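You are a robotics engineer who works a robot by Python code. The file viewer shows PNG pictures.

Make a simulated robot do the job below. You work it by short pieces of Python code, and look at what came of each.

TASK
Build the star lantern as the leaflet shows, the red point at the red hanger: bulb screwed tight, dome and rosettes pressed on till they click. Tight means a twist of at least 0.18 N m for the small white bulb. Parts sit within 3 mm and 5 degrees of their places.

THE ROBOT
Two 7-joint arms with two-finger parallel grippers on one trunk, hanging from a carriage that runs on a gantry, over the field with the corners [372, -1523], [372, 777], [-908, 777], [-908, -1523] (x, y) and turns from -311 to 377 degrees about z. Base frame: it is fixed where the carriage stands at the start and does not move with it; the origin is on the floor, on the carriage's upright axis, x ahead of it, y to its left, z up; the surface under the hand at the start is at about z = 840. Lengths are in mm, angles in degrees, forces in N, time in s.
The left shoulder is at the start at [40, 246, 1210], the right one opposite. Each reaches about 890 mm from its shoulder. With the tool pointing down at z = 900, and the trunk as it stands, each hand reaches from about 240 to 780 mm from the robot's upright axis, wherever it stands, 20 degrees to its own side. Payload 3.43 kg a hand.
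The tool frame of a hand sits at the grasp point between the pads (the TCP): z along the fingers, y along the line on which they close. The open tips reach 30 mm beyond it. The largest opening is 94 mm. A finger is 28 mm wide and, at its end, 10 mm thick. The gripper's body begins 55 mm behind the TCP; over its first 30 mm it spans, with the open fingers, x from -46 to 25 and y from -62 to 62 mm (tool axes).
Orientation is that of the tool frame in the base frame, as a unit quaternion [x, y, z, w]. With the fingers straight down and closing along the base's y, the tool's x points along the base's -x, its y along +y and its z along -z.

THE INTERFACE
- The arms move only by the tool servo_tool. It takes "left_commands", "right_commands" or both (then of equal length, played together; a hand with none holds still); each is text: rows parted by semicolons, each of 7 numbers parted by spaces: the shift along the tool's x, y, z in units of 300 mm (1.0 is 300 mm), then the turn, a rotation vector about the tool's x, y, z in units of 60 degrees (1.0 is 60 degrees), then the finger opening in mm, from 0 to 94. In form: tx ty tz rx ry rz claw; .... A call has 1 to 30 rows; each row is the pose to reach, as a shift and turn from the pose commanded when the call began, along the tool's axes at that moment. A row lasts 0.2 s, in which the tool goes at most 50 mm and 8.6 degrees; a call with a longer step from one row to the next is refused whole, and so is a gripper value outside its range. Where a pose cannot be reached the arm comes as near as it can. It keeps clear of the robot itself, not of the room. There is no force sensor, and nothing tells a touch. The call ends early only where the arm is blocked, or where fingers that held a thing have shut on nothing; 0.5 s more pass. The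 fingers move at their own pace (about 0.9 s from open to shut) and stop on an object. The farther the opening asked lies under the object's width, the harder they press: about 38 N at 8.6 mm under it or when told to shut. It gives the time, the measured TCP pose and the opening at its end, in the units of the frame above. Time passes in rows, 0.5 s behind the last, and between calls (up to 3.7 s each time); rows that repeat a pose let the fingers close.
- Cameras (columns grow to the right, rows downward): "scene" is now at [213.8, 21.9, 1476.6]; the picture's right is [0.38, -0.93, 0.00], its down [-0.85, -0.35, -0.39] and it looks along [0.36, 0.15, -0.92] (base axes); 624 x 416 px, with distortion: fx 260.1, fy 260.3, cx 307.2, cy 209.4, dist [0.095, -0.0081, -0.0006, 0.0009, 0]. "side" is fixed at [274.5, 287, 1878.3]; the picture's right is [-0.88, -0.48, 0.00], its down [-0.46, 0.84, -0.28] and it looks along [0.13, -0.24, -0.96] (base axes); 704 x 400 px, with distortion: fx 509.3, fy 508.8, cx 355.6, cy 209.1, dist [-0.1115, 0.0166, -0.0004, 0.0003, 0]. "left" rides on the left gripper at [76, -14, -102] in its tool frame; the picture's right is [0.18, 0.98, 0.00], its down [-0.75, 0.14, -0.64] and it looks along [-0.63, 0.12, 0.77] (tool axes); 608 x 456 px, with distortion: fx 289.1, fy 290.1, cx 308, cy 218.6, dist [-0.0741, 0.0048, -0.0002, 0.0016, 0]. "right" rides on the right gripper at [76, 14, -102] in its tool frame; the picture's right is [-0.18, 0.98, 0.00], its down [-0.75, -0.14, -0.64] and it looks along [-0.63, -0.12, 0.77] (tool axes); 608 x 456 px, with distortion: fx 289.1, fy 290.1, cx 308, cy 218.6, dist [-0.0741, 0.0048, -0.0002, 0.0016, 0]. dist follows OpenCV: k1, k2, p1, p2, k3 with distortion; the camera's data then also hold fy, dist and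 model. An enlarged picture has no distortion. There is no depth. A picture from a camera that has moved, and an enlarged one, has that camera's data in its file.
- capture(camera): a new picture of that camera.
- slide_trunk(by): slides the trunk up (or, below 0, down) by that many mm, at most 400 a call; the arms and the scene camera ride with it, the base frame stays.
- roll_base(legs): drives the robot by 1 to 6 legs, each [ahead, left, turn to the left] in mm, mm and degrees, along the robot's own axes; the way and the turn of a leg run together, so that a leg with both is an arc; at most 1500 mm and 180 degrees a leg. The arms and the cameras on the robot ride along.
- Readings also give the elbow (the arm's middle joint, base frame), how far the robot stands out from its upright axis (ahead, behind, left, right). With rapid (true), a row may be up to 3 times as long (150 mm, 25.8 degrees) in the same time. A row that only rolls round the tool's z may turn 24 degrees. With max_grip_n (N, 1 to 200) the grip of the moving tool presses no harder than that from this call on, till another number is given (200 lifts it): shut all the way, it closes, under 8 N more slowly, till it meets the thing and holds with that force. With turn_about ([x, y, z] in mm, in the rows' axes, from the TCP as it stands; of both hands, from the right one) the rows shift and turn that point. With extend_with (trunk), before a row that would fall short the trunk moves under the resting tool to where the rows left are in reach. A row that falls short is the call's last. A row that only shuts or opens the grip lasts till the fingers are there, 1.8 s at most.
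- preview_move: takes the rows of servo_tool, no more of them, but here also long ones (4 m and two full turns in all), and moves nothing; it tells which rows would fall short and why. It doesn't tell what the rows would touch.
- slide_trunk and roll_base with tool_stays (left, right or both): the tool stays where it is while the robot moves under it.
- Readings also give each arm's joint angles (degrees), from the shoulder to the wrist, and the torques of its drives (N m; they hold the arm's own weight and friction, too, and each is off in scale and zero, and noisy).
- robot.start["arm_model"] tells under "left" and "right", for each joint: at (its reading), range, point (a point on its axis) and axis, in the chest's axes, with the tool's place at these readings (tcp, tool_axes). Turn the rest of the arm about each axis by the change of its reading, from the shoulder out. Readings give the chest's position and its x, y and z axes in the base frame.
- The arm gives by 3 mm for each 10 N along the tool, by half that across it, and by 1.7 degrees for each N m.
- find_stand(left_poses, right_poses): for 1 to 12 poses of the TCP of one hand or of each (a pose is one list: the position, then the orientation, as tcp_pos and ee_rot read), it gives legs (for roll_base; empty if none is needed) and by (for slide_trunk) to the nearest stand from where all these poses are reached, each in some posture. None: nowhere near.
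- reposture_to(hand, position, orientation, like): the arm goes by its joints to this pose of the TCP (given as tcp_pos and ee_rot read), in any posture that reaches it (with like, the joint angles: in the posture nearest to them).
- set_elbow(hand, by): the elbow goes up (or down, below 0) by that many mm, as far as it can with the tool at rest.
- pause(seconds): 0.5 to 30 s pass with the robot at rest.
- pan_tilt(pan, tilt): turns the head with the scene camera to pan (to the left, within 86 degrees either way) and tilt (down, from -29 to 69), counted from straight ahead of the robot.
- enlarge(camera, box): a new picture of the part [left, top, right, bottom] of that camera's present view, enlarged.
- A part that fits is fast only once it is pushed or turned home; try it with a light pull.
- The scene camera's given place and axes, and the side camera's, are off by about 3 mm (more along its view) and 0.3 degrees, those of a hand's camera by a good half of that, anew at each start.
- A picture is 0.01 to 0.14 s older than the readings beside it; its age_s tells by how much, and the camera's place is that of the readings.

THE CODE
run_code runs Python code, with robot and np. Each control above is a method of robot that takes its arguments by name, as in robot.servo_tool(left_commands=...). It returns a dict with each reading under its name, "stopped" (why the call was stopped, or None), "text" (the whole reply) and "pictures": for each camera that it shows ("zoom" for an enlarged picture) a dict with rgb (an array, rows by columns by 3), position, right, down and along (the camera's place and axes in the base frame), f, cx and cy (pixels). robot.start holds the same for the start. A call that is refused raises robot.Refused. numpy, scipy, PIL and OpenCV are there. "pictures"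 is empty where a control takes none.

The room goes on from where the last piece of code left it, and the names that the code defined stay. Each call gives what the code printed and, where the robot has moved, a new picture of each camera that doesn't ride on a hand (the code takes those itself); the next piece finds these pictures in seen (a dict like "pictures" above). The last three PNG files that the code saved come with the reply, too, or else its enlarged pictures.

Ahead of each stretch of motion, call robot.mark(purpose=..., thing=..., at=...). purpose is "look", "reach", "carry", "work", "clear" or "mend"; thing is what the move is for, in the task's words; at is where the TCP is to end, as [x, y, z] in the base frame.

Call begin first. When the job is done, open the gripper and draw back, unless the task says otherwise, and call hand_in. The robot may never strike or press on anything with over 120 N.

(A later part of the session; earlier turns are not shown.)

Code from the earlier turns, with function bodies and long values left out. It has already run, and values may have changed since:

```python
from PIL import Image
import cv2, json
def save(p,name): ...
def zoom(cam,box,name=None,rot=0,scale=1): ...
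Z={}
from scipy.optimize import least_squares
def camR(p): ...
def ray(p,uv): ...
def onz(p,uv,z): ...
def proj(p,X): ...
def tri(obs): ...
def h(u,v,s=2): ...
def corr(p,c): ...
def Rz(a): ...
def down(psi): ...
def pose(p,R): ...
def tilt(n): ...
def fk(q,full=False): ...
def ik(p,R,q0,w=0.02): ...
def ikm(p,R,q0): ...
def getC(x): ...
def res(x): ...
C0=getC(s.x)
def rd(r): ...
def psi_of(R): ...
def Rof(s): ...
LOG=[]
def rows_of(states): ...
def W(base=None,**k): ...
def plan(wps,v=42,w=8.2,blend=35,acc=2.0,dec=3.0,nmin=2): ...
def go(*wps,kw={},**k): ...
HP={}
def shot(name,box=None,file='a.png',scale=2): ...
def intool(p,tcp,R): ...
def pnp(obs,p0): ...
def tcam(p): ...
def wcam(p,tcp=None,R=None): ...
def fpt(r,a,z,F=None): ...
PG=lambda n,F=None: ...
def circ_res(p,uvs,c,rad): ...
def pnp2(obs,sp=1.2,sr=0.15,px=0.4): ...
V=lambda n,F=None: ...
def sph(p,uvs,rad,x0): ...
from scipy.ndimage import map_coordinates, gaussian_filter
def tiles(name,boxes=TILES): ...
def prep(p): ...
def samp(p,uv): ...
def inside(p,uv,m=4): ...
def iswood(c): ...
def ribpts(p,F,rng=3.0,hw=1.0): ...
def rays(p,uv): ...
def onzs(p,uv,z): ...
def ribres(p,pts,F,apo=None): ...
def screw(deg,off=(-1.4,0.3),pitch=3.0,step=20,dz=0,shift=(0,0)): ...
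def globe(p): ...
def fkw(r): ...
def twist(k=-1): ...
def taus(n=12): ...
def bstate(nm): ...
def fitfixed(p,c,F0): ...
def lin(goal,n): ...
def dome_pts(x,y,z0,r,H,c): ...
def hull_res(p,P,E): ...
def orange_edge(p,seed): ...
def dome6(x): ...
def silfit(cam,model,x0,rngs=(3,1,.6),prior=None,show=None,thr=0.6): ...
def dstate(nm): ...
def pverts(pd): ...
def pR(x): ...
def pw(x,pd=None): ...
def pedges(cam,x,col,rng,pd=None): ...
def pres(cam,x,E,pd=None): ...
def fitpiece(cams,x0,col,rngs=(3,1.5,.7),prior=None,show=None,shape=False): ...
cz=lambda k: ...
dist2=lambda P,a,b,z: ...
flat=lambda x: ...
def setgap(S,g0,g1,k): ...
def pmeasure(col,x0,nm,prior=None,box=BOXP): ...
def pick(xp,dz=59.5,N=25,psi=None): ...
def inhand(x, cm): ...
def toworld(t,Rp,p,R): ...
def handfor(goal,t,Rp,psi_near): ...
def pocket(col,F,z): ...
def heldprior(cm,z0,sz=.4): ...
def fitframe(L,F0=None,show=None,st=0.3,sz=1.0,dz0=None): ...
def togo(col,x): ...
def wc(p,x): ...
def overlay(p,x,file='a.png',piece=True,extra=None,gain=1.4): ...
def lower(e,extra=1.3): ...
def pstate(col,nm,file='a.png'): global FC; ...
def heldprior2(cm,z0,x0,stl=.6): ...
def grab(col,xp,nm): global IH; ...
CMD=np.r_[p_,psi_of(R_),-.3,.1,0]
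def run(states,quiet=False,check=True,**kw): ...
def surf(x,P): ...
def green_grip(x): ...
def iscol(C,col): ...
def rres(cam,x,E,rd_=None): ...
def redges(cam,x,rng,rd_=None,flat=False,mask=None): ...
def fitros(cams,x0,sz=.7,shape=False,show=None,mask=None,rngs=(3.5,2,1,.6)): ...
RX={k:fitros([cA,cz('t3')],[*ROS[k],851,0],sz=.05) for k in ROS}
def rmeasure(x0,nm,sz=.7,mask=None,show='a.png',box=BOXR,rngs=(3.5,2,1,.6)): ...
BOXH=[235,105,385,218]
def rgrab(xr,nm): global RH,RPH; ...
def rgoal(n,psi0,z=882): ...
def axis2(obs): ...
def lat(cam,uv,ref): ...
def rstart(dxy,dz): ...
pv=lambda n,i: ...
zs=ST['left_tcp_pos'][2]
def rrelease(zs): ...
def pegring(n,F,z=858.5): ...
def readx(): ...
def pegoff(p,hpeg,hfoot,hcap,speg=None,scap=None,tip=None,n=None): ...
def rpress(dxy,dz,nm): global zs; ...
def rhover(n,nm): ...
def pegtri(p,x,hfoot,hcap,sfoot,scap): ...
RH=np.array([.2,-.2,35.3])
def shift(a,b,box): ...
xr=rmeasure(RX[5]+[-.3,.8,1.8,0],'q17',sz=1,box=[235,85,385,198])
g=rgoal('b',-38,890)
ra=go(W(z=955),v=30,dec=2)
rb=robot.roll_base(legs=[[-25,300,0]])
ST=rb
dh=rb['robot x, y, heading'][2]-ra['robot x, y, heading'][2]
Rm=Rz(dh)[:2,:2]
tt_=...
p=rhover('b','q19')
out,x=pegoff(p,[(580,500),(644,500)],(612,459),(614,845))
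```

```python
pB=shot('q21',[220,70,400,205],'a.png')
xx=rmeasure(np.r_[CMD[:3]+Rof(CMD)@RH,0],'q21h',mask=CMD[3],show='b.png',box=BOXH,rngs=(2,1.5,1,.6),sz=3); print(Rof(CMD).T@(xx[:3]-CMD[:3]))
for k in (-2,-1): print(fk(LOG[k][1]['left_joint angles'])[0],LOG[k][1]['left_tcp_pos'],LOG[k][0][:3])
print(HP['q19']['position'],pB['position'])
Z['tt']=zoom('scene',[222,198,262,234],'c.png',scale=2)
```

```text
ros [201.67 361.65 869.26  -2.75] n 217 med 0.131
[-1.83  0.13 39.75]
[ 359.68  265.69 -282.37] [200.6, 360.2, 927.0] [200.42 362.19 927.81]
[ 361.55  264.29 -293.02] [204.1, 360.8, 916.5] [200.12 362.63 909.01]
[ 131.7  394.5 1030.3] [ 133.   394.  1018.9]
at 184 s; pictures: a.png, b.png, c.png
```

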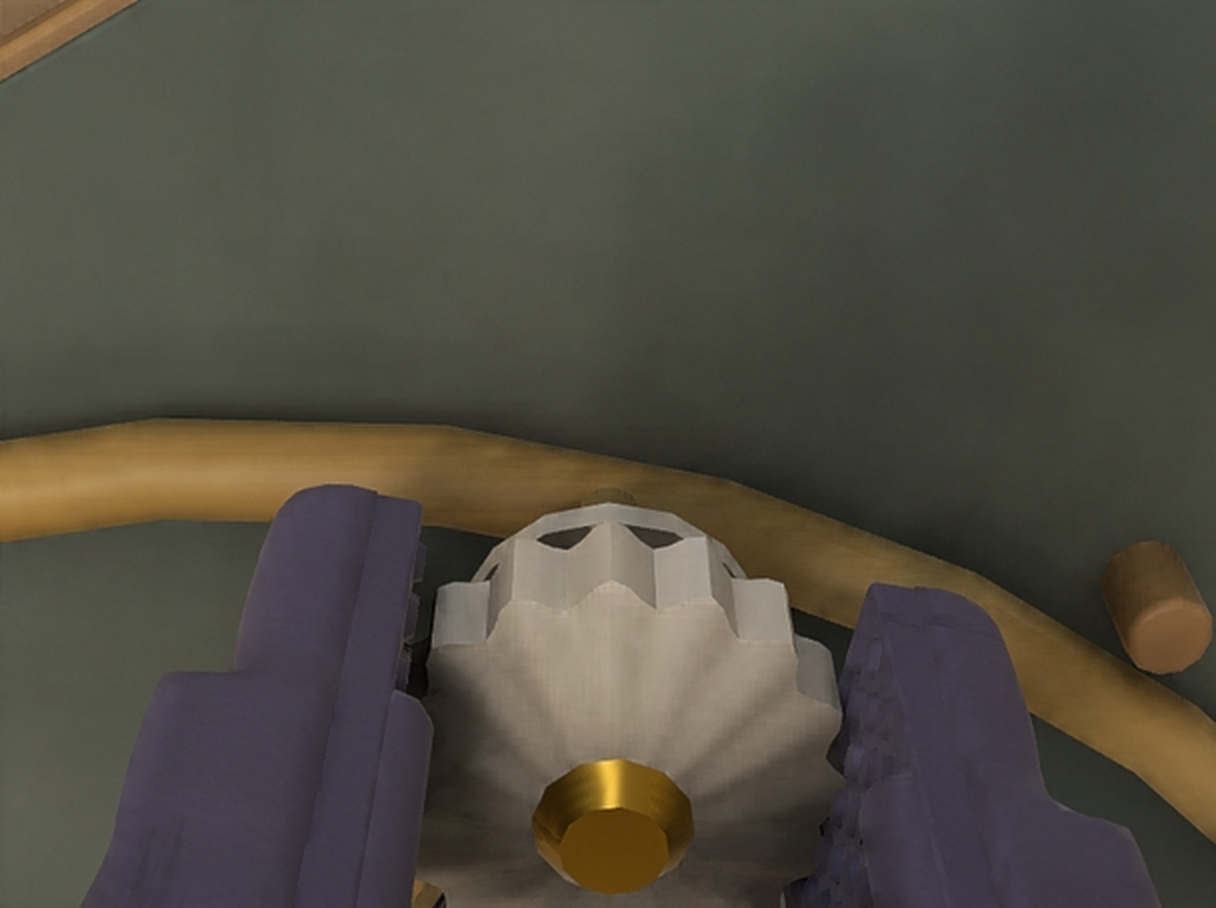

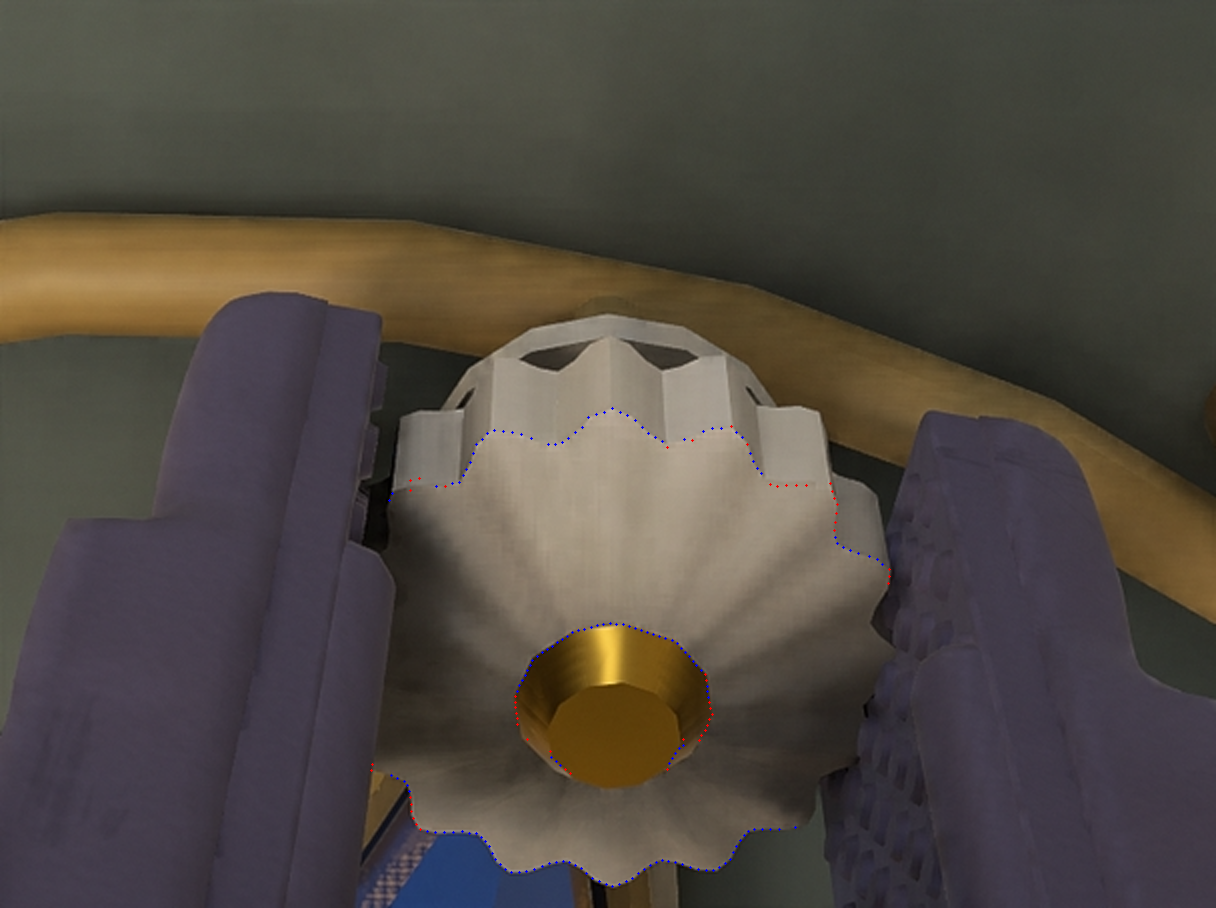

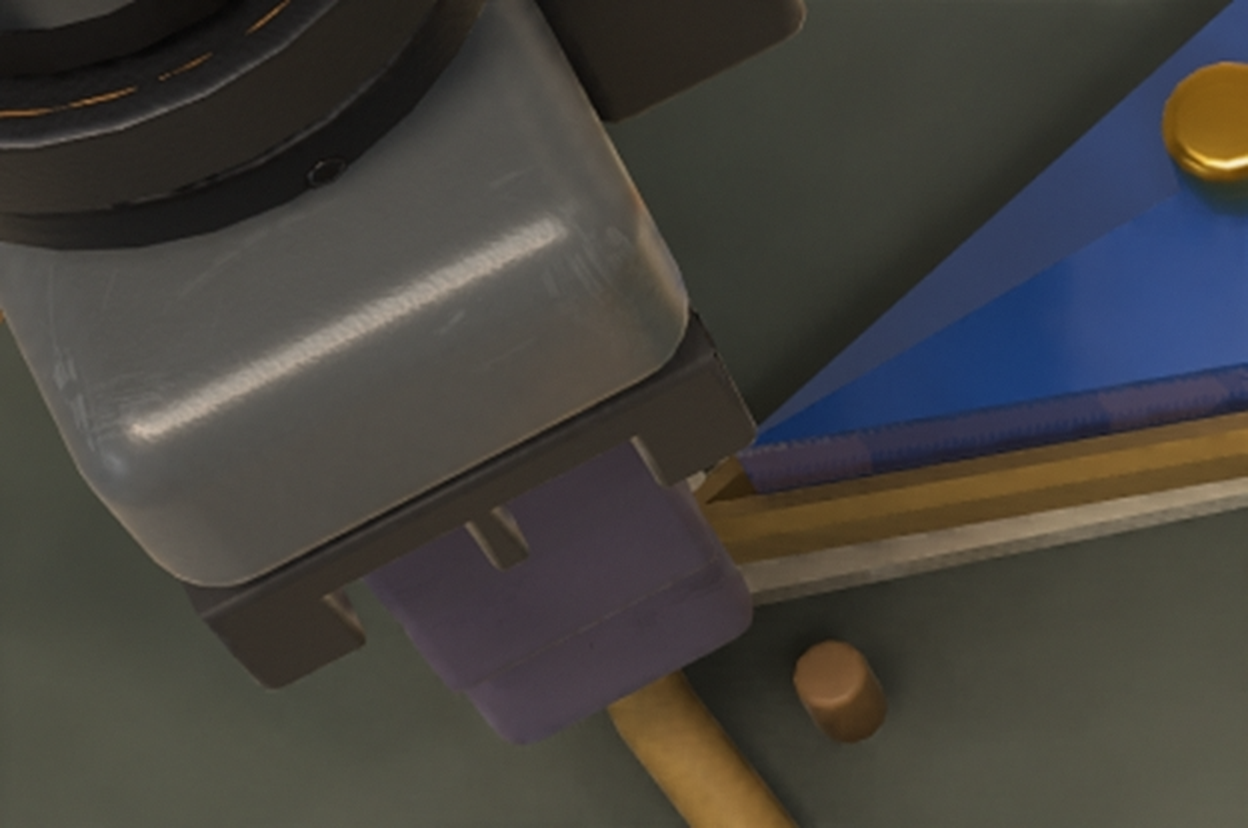

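```python
def footoff(p,zf,pegfoot,pegmid,vertex):
    c=wcam(p,np.r_[p['cmd'][:2],zf+37.8],Rof(p['cmd'])); ref=np.r_[p['cmd'][:2],0]; u=(c['position']-ref)[:2]; u/=np.linalg.norm(u); nh=np.array([u[1],-u[0]])
    a=onz(c,h(*pegfoot),858.3)[:2]@u-2.9-(onz(c,h(*vertex),zf)[:2]@u-12.75); l=lat(c,pegmid,ref)-lat(c,vertex,ref)
    print('along',round(a,2),'across',round(l,2),'world',a*u+l*nh); return a*u+l*nh
footoff(HP['q11'],886.9,(594,467),(594,496),(613,501))
footoff(pB,876.5,(608,487),(608,495),(610,502))
def relz(pr,zr,pn,zn0):
    prep(pr);prep(pn); cr=wcam(pr,np.r_[0,0,zr+37.8],Rof(pr['cmd']))
    U=np.array([[u,v] for u in range(8,600,2) for v in range(190,400,2) if (u<110 and v<285) or (u<205 and v<235) or (400<u<500 and 235<v<285) or (u>535 and v>262)],float)
    P=onzs(cr,U,856.5); ch=lambda C:(C[:,0]-C[:,2])/(C.sum(1)+10); x=np.array([0,0,zn0,0.])
    for sg in (6,3,1.2):
        a=dict(fl=gaussian_filter(pr['fl'],(sg,sg,0)));b=dict(fl=gaussian_filter(pn['fl'],(sg,sg,0))); I=ch(samp(a,U)); x0=x.copy()
        s=least_squares(lambda d:ch(samp(b,proj(wcam(pn,(x0+d-1)[:3]+[0,0,37.8],Rz((x0+d-1)[3])@Rof(pn['cmd'])),P)))-I,np.ones(4),diff_step=1e-2,loss='soft_l1',f_scale=.02); x=x0+s.x-1
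    print('hand moved',x); return x
xx=relz(pB,876.5,HP['q19'],887.5); footoff(HP['q19'],xx[2],(612,459),(612,500),(609,505))
robot.mark(purpose='mend',thing='rosette',at=[198.8,363.5,918])
b=W(dx=-1.3,dy=.9)
run([W(z=914),W(z=917.5),W(b,z=918.5)])
pC=shot('q22',[220,70,400,205],'a.png'); xx=relz(pB,876.5,pC,879)
```

```text
along -0.14 across -1.8 world [-1.8  -0.08]
along 2.72 across -0.18 world [-2.54  0.98]
hand moved [ -1.96   0.47 887.08   0.04]
along 0.87 across 0.29 world [-0.67  0.63]
t 184.5 cmd [198.82 363.53 918.5  -36.61] err [ 1.38 -1.53 -2.4 ] [ 0.07 -0.14 -0.22] gap 32.4 q [111.9, 55.9, -122.0, 130.9, -72.0, 0.2, 124.5] tau [14.5, -1.88, 6.55, -2.11, -0.32, -0.09, -0.08] chest z 1209.5
hand moved [ -1.89   2.09 875.43  -0.17]
at 185 s; pictures: scene, side, a.png
```

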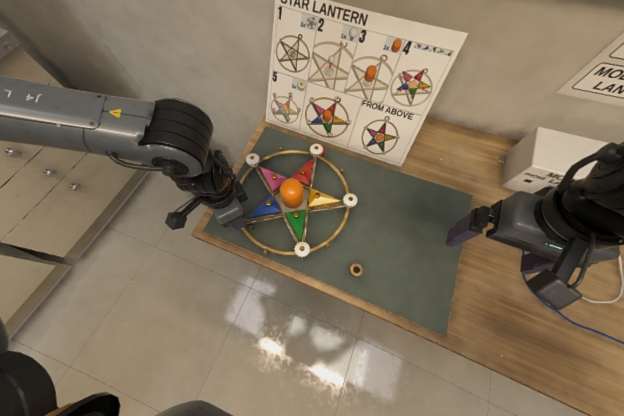

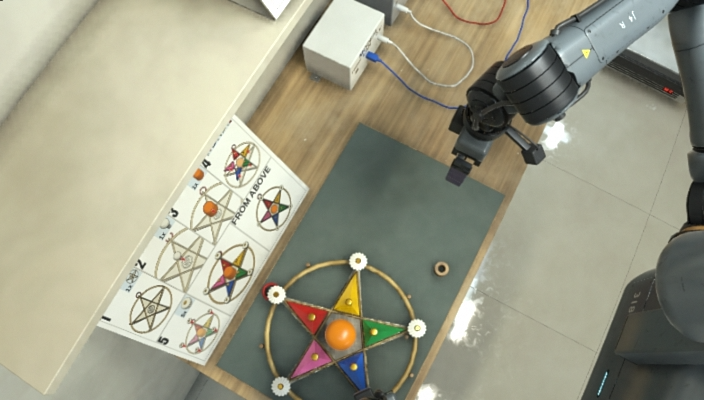

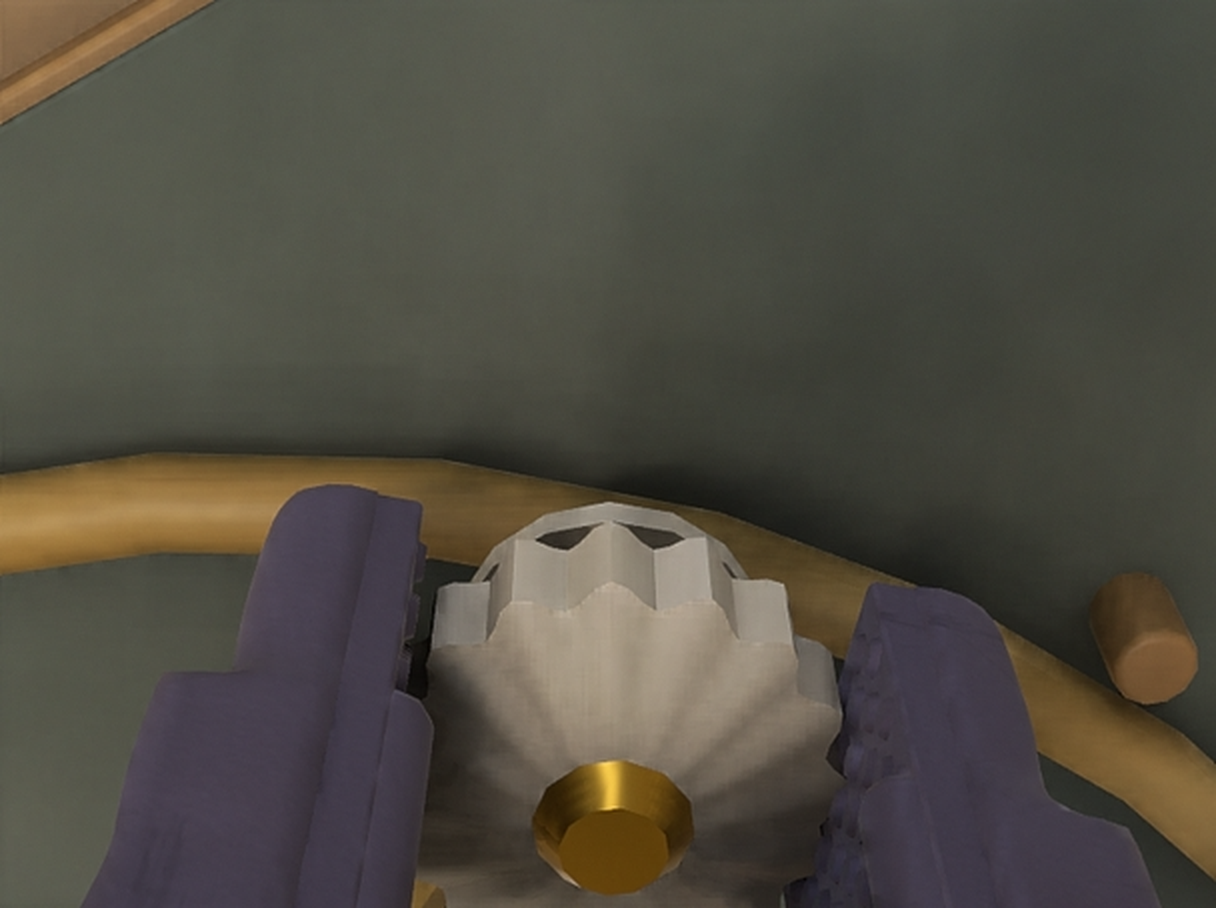

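```python
robot.mark(purpose='mend',thing='rosette',at=[float(CMD[0]-0.65),float(CMD[1]-1.0),911.0])
b=W(dx=-0.65,dy=-1.0); z0=CMD[2]
r=run([W(b,z=z0-0.5),W(b,z=z0-1.5),W(b,z=z0-3.2),W(b,z=z0-5.5)])
print(r['left_tcp_pos'], CMD)
pD=shot('q23d',[220,70,400,205],'a.png')
relz(pB,876.5,pD,872)
```

```text
t 185.6 cmd [198.17 362.53 913.   -36.61] err [ 2.53 -1.73 -1.7 ] [ 0.15 -0.29 -0.22] gap 32.4 q [111.0, 55.5, -122.1, 130.7, -71.5, -0.7, 124.7] tau [13.5, -2.49, 6.29, -2.24, -0.01, 0.17, -0.12] chest z 1209.7
[200.7, 360.8, 911.3] [198.17 362.53 913.   -36.61   0.     0.     0.  ]
hand moved [  2.14   1.44 864.68  -1.02]
at 186 s; pictures: scene, side, a.png
```

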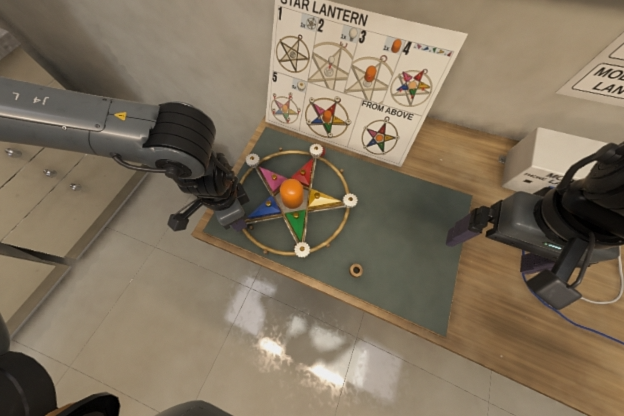

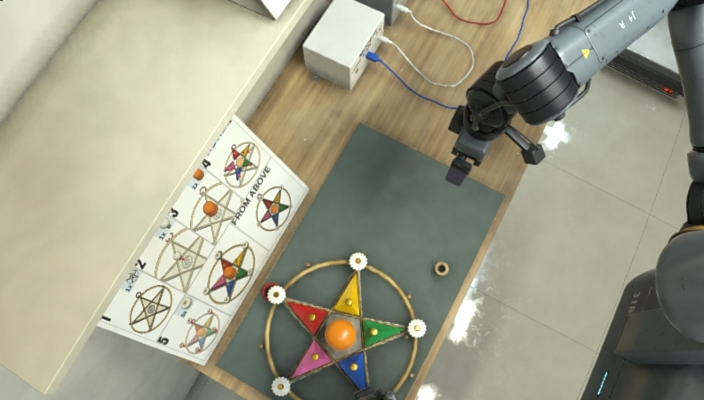

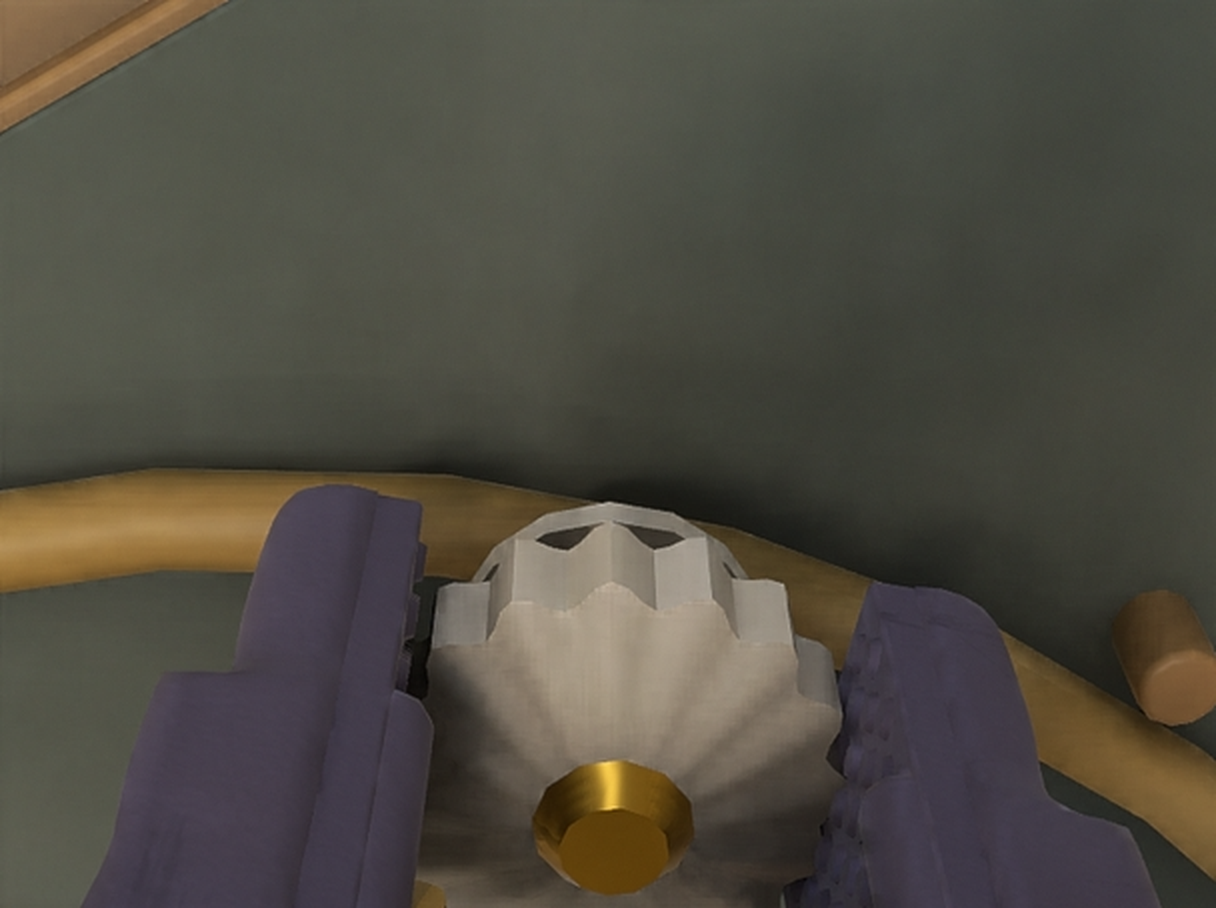

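```python
for nm,p in (('B',pB),('C',pC),('D',pD)):
    print(nm,[k for k in p.keys()], p['cmd'], p.get('pos'), p['position'], p['rgb'].shape)
for g in (871,873,875,877): relz(pB,876.5,pD,g)
ga,gb=[cv2.cvtColor(q['rgb'],cv2.COLOR_RGB2GRAY).astype(float) for q in (pC,pD)]; gb*=ga.mean()/gb.mean()
top=np.hstack([pB['rgb'],pC['rgb']]); bot=np.hstack([pD['rgb'],np.clip(np.dstack([ga,gb,gb])*1.3,0,255).astype(np.uint8)])
Image.fromarray(np.vstack([top,bot])).save('a.png')
```

```text
B ['position', 'right', 'down', 'along', 'f', 'cx', 'cy', 'age_s', 'rgb', 'cmd', 'tcp', 'R', 'fl'] [200.12 362.63 909.01 -36.61   0.     0.     0.  ] None [ 133.   394.  1018.9] (454, 608, 3)
C ['position', 'right', 'down', 'along', 'f', 'cx', 'cy', 'age_s', 'rgb', 'cmd', 'tcp', 'R', 'fl'] [198.82 363.53 918.5  -36.61   0.     0.     0.  ] None [ 131.4  396.1 1019.2] (454, 608, 3)
D ['position', 'right', 'down', 'along', 'f', 'cx', 'cy', 'age_s', 'rgb', 'cmd', 'tcp', 'R', 'fl'] [198.17 362.53 913.   -36.61   0.     0.     0.  ] None [ 131.1  395.3 1013.7] (454, 608, 3)
hand moved [  2.14   1.44 864.68  -1.02]
hand moved [  2.14   1.44 864.68  -1.02]
hand moved [  2.14   1.44 864.68  -1.02]
hand moved [  2.14   1.44 864.68  -1.02]
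at 186 s; pictures: a.png
```

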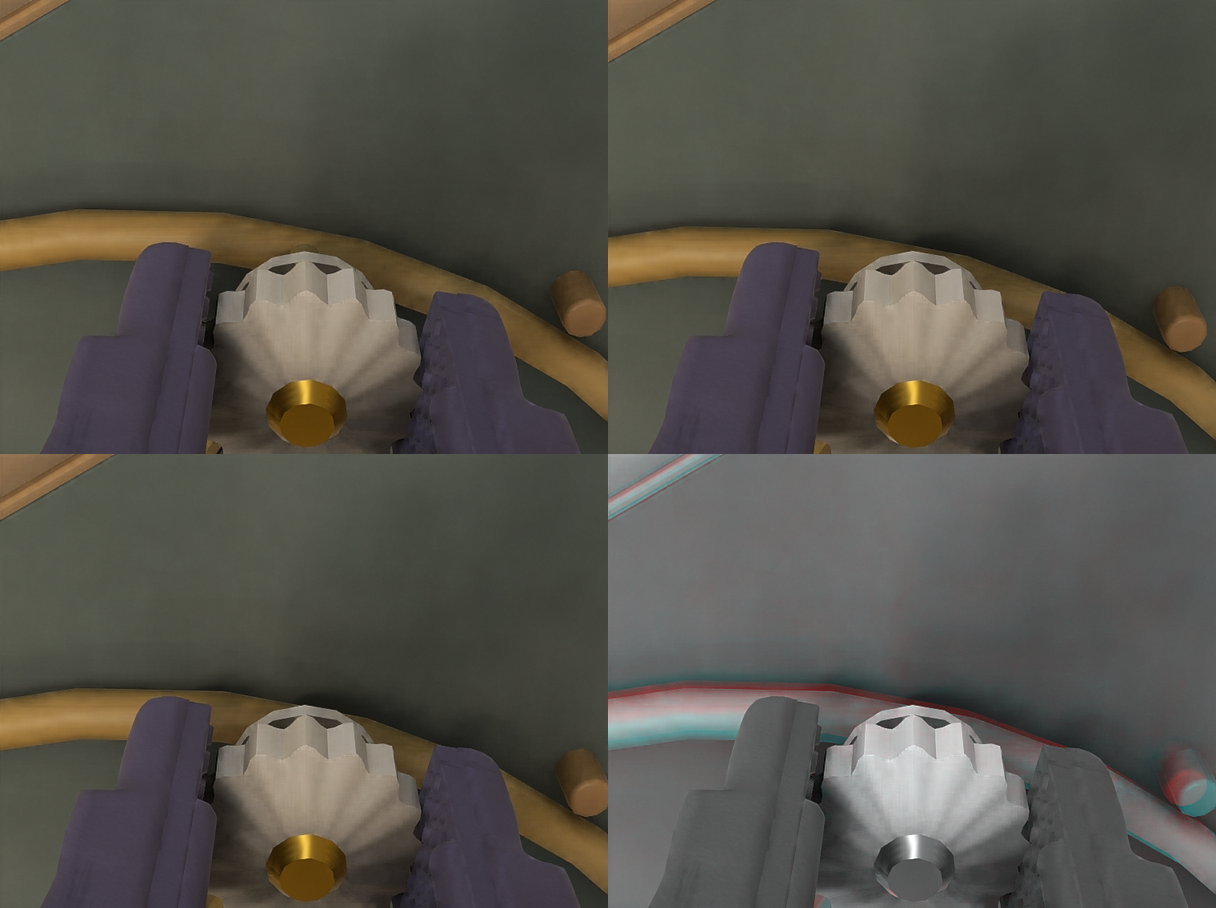

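```python
robot.mark(purpose='work',thing='rosette',at=[float(CMD[0]-.7),float(CMD[1]-.2),903])
b=W(dx=-.7,dy=-.2)
run(lin(W(b,z=898.3),6))
a=shot('q23a',[190,60,430,240],None); zs=ST['left_tcp_pos'][2]; print('foot z',zs-RH[2], a['position'])
if abs(zs-RH[2]-867.0)<2.2:
    run([W(z=z) for z in (zs-2,zs+2.5,zs+5.5)])
    b=shot('q23b',[190,60,430,240],None); print(b['position'])
    ga,gb=[cv2.cvtColor(q['rgb'],cv2.COLOR_RGB2GRAY).astype(float) for q in (a,b)]; gb*=ga.mean()/gb.mean()
    Image.fromarray(np.hstack([a['rgb'],b['rgb'],np.clip(np.dstack([ga,gb,gb])*1.3,0,255).astype(np.uint8)])).save('a.png')
    print(shift(HP['q23a'],HP['q23b'],[40,190,150,275]))
else:
    Image.fromarray(a['rgb']).save('a.png')
```

```text
t 187.1 cmd [197.47 362.33 898.3  -36.61] err [ 1.93 -2.53  5.8 ] [ 0.15 -0.29 -0.22] gap 32.4 q [109.8, 55.3, -122.3, 130.4, -70.8, -1.9, 124.5] tau [7.48, -2.29, 2.49, -3.62, 0.38, -0.75, -0.12] chest z 1209.7
foot z 866.2948891579387 [ 129.7  393.9 1007.3]
t 188.0 cmd [197.47 362.33 909.6  -36.61] err [ 0.73 -1.73 -2.8 ] [ 0.36 -0.36 -0.11] gap 32.4 q [111.2, 55.1, -123.3, 130.8, -70.6, -1.4, 125.0] tau [15.5, -2.06, 7.27, -2.08, -0.13, 0.39, -0.02] chest z 1209.2
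[ 129.5  394.2 1009.4]
0.5
at 188 s; pictures: scene, side, a.png
```

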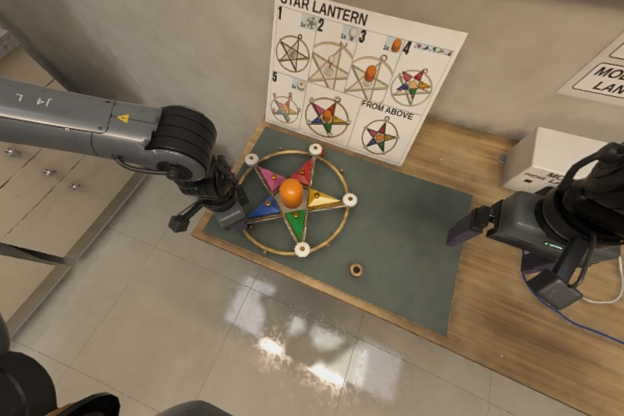

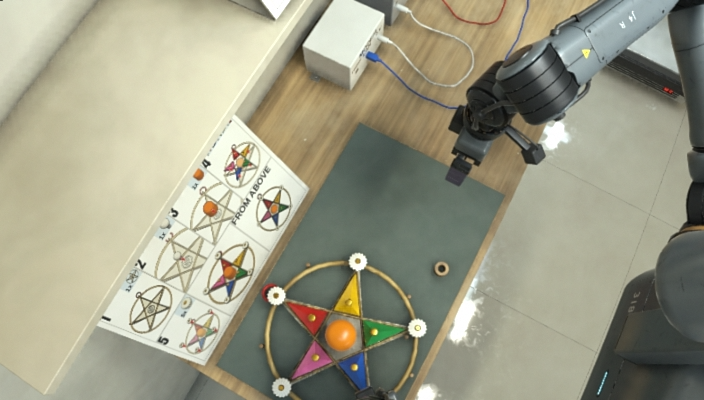

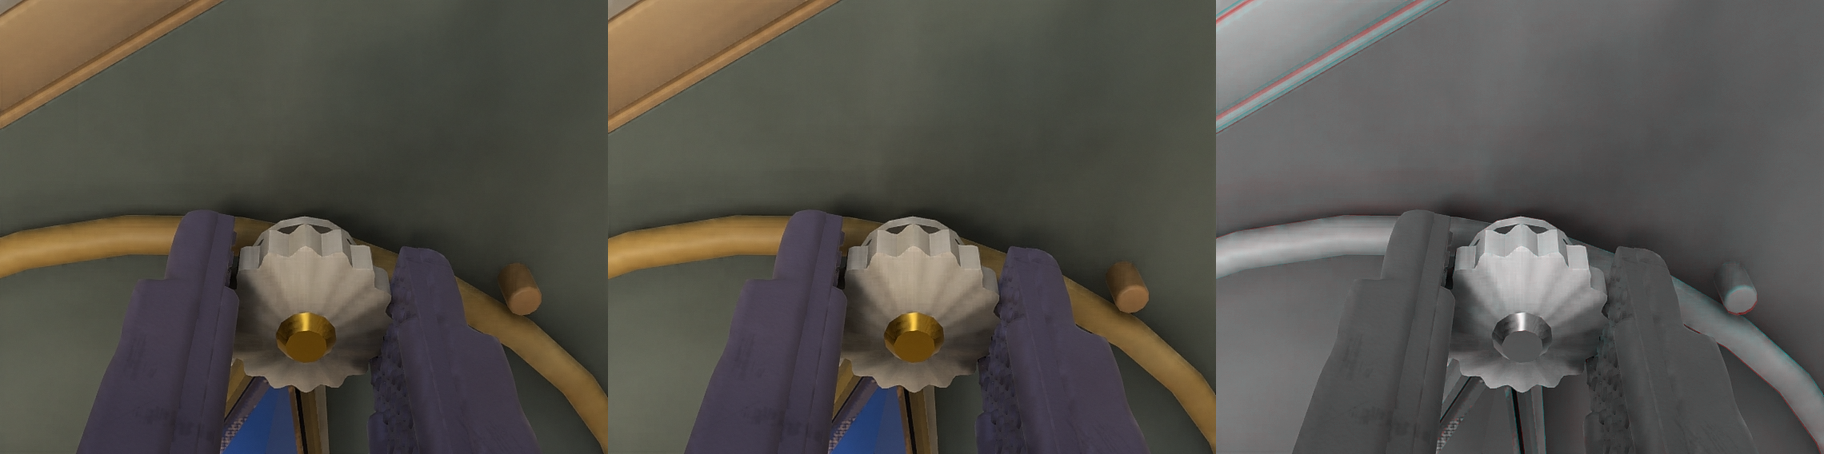

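```python
print('board edge shift',shift(HP['q23a'],HP['q23b'],[20,20,150,125]))
robot.mark(purpose='clear',thing='rosette',at=[float(CMD[0]-30),float(CMD[1]+45),1030.])
run([W(z=zs+3),W(z=zs+1.4),W(z=zs+1.4,gap=49)],quiet=True)
w1=W(z=950); w2=W(w1,dx=-30,dy=45,z=1030,gap=80)
go(w1,w2)
```

```text
board edge shift 4.3
t 191.0 cmd [ 167.47  407.33 1030.    -36.61] err [-0.47 -2.33 -1.2 ] [ 0.25 -0.33  0.14] gap 80.6 q [137.9, 66.4, -125.4, 139.3, -83.0, 18.3, 121.5] tau [10.62, -6.32, 6.82, -5.24, -0.14, -0.2, -0.01] chest z 1209.2
at 191 s; pictures: scene, side
```

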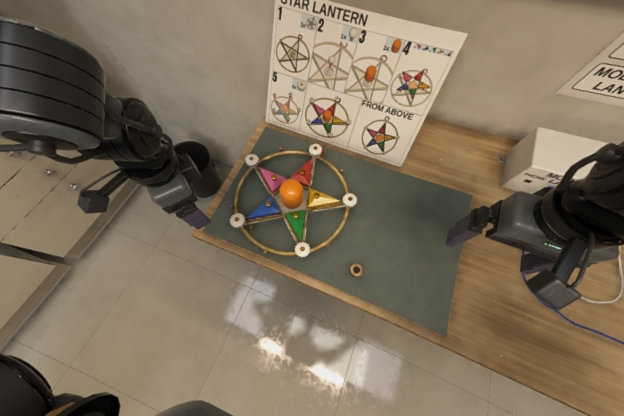

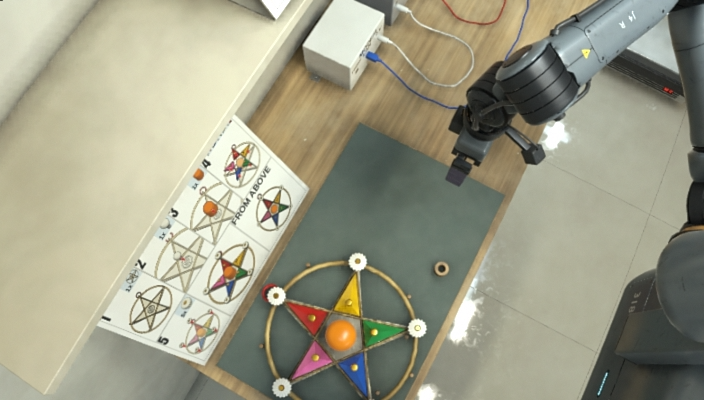

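```python
z1=zoom('scene',[205,138,385,262],'f1.png',scale=2)
z2=zoom('side',[215,245,475,400],'f2.png',scale=2)
z3=zoom('scene',[245,5,485,170],'f3.png',scale=2)
```

```text
at 191 s; pictures: f1.png, f2.png, f3.png
```

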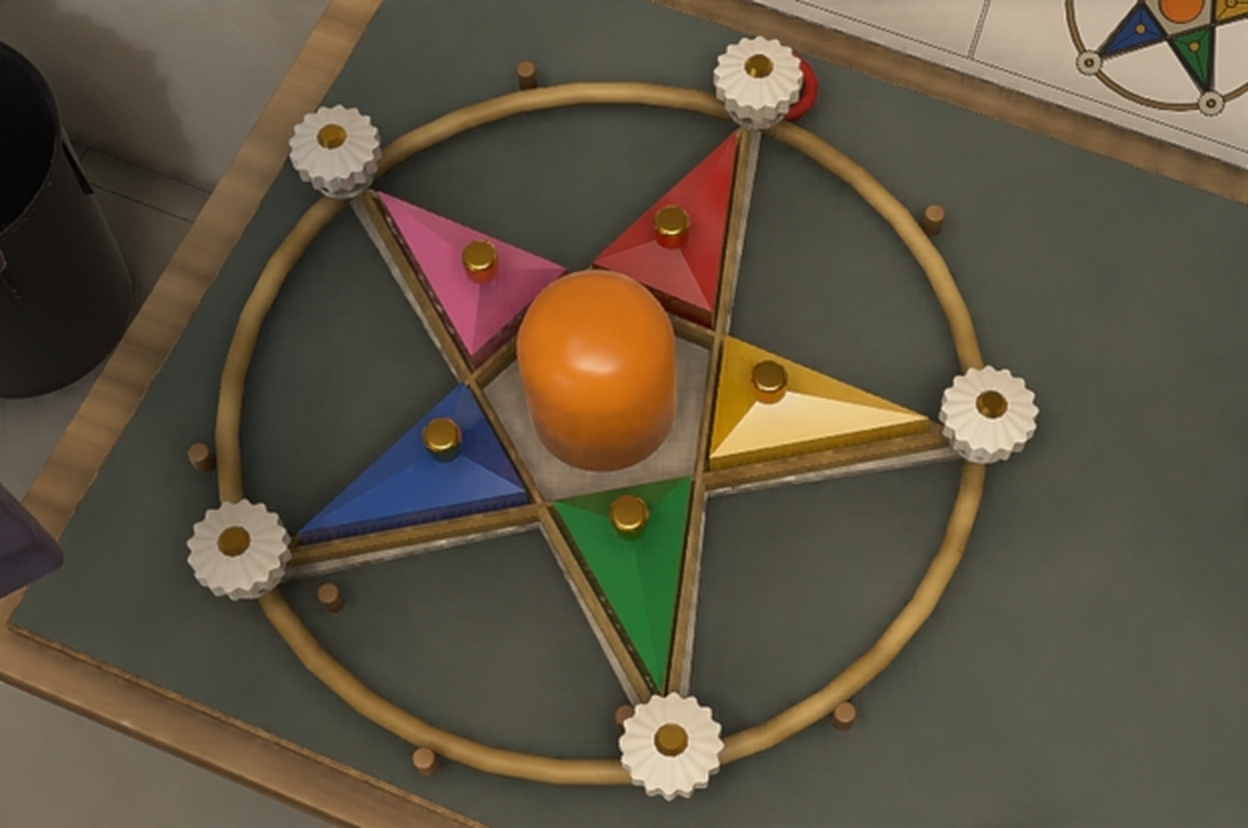

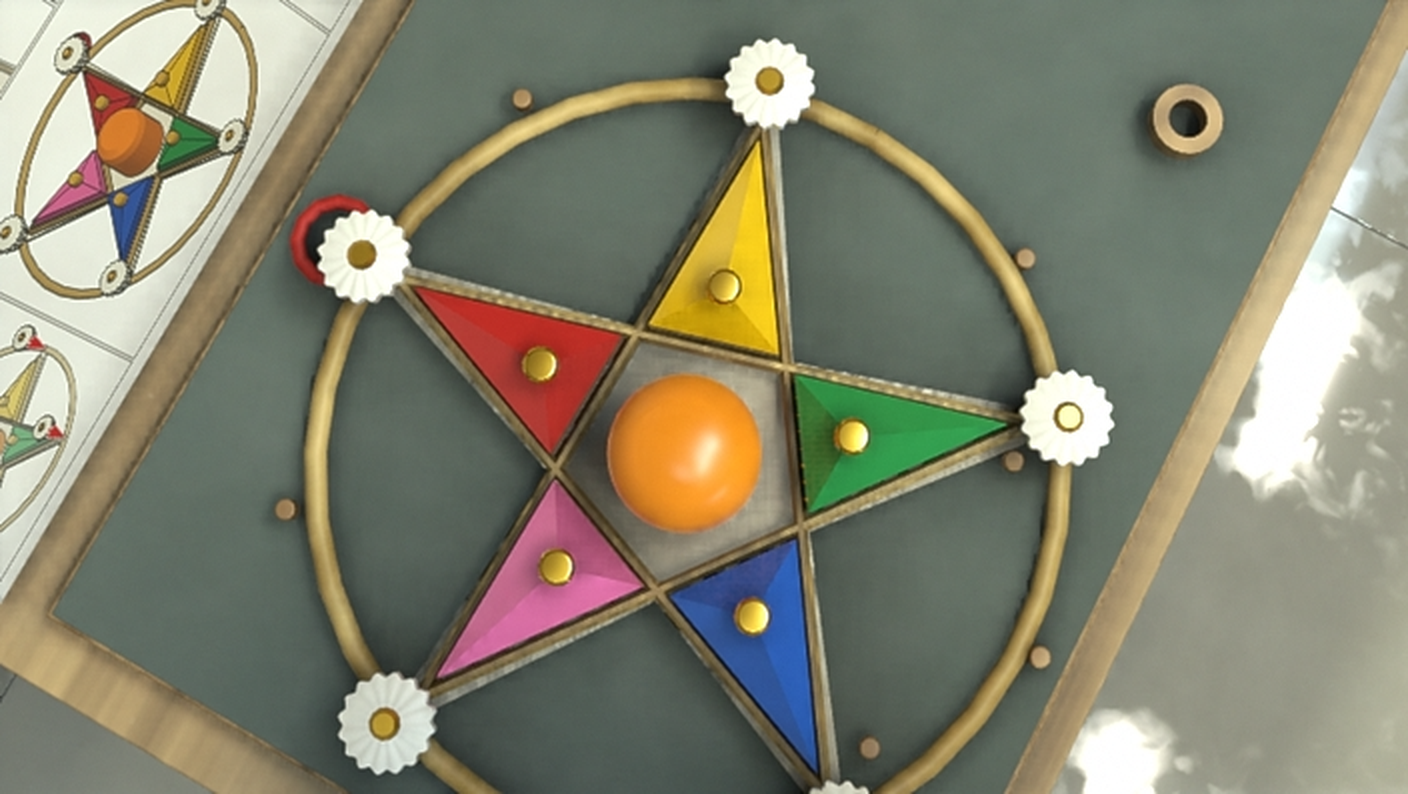

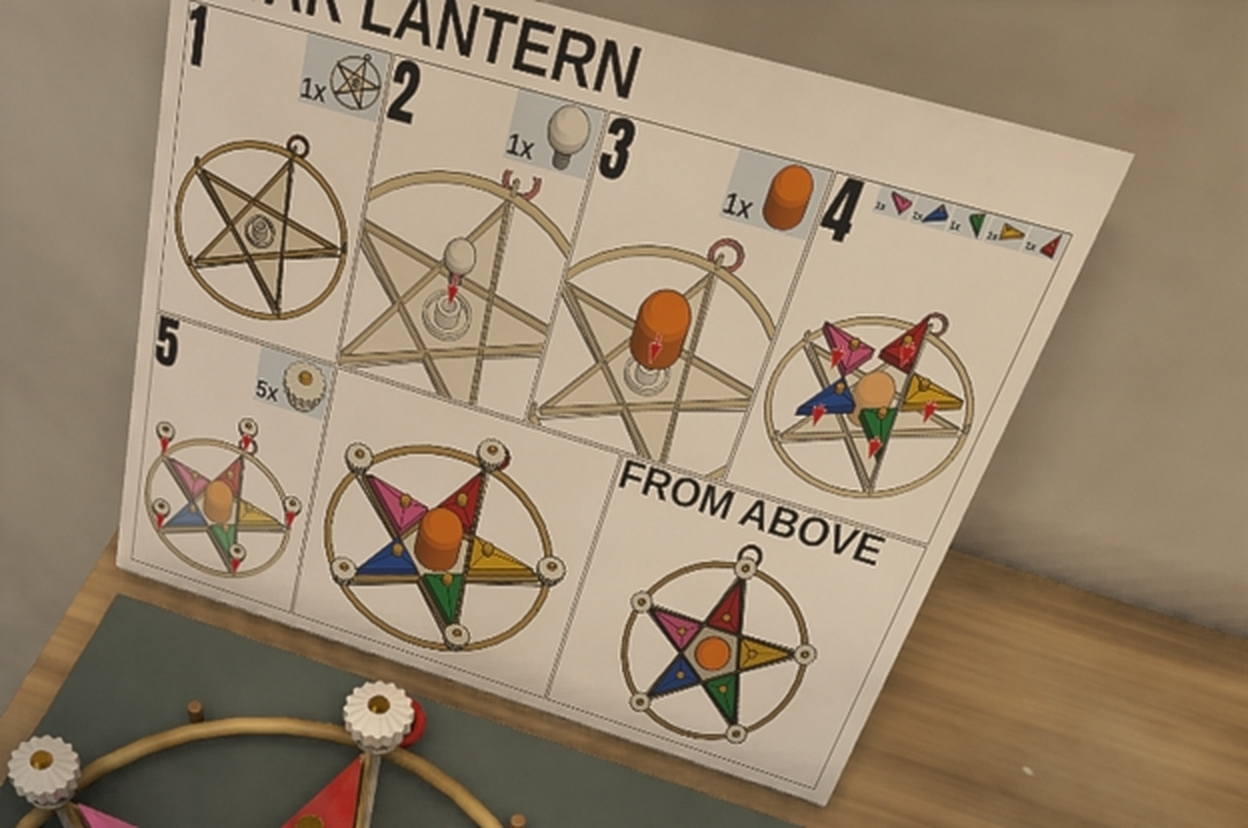

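```python
def ray_(p,u,v,s=2):
    u=(u+.5)/s-.5; v=(v+.5)/s-.5
    d=np.array(p['along'])+np.array(p['right'])*(u-p['cx'])/p['f']+np.array(p['down'])*(v-p['cy'])/p['f']
    return np.array(p['position'],float),d/np.linalg.norm(d)
def tri_(rs):
    A=sum(np.eye(3)-np.outer(d,d) for o,d in rs); b=sum((np.eye(3)-np.outer(d,d))@o for o,d in rs); return np.linalg.solve(A,b)
kn={'red':((671,221),(539,365)),'yellow':((769,377),(725,286)),'green':((629,513),(852,436)),'blue':((441,436),(751,617)),'pink':((479,256),(556,567))}
ro={'red':((759,64),(362,255)),'yellow':((992,402),(769,80)),'green':((671,739),(1069,416)),'pink':((331,134),(384,724))}
K={k:tri_([ray_(z1,*a),ray_(z2,*b)]) for k,(a,b) in kn.items()}
Rr={k:tri_([ray_(z1,*a),ray_(z2,*b)]) for k,(a,b) in ro.items()}
c=np.mean(list(K.values()),0)
for nm,D in (('point',K),('rosette',Rr)):
    for k,v in D.items(): print(nm,k,v.round(1),'r',np.linalg.norm((v-c)[:2]).round(1),'ang',np.degrees(np.arctan2(*(v-c)[1::-1])).round(1))
A=np.array([[*v[:2],1] for v in Rr.values()]); pl=np.linalg.lstsq(A,[v[2] for v in Rr.values()],rcond=None)[0]
o,d=ray_(z1,233,540); t=(pl@[o[0],o[1],1]-o[2])/(d[2]-pl[:2]@d[:2]); v=o+t*d
print('rosette blue (on the plane of the others)',v.round(1),'r',np.linalg.norm((v-c)[:2]).round(1),'ang',np.degrees(np.arctan2(*(v-c)[1::-1])).round(1))
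p=shot('fin',None,'a.png')
```

```text
point red [382.6 266.3 884. ] r 65.5 ang -1.9
point yellow [334.  205.7 884.3] r 65.0 ang -75.0
point green [263.8 232.4 883.3] r 64.4 ang -146.0
point blue [265.9 309.3 882.4] r 65.6 ang 141.4
point pink [339.4 328.4 885.2] r 64.0 ang 69.6
rosette red [464.7 262.4 883.7] r 147.7 ang -2.3
rosette yellow [358.  125.1 880.2] r 149.0 ang -74.1
rosette green [193.4 185.8 878.3] r 148.8 ang -146.3
rosette pink [367.8 407.4 884.5] r 148.0 ang 70.0
rosette blue (on the plane of the others) [200.4 361.3 881.2] r 149.2 ang 141.5
at 191 s; pictures: a.png
```

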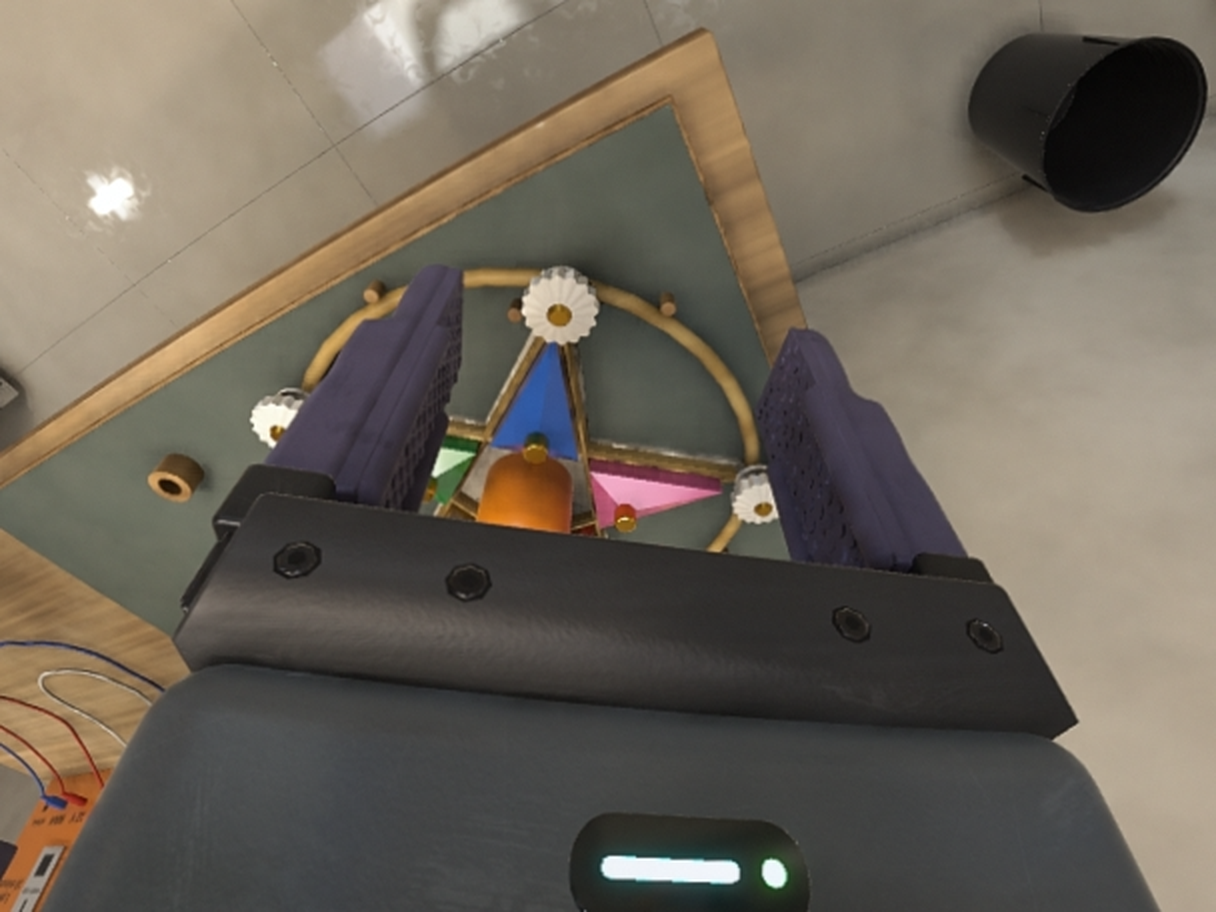

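Request:
hand_in()

```text
Handed in.
```

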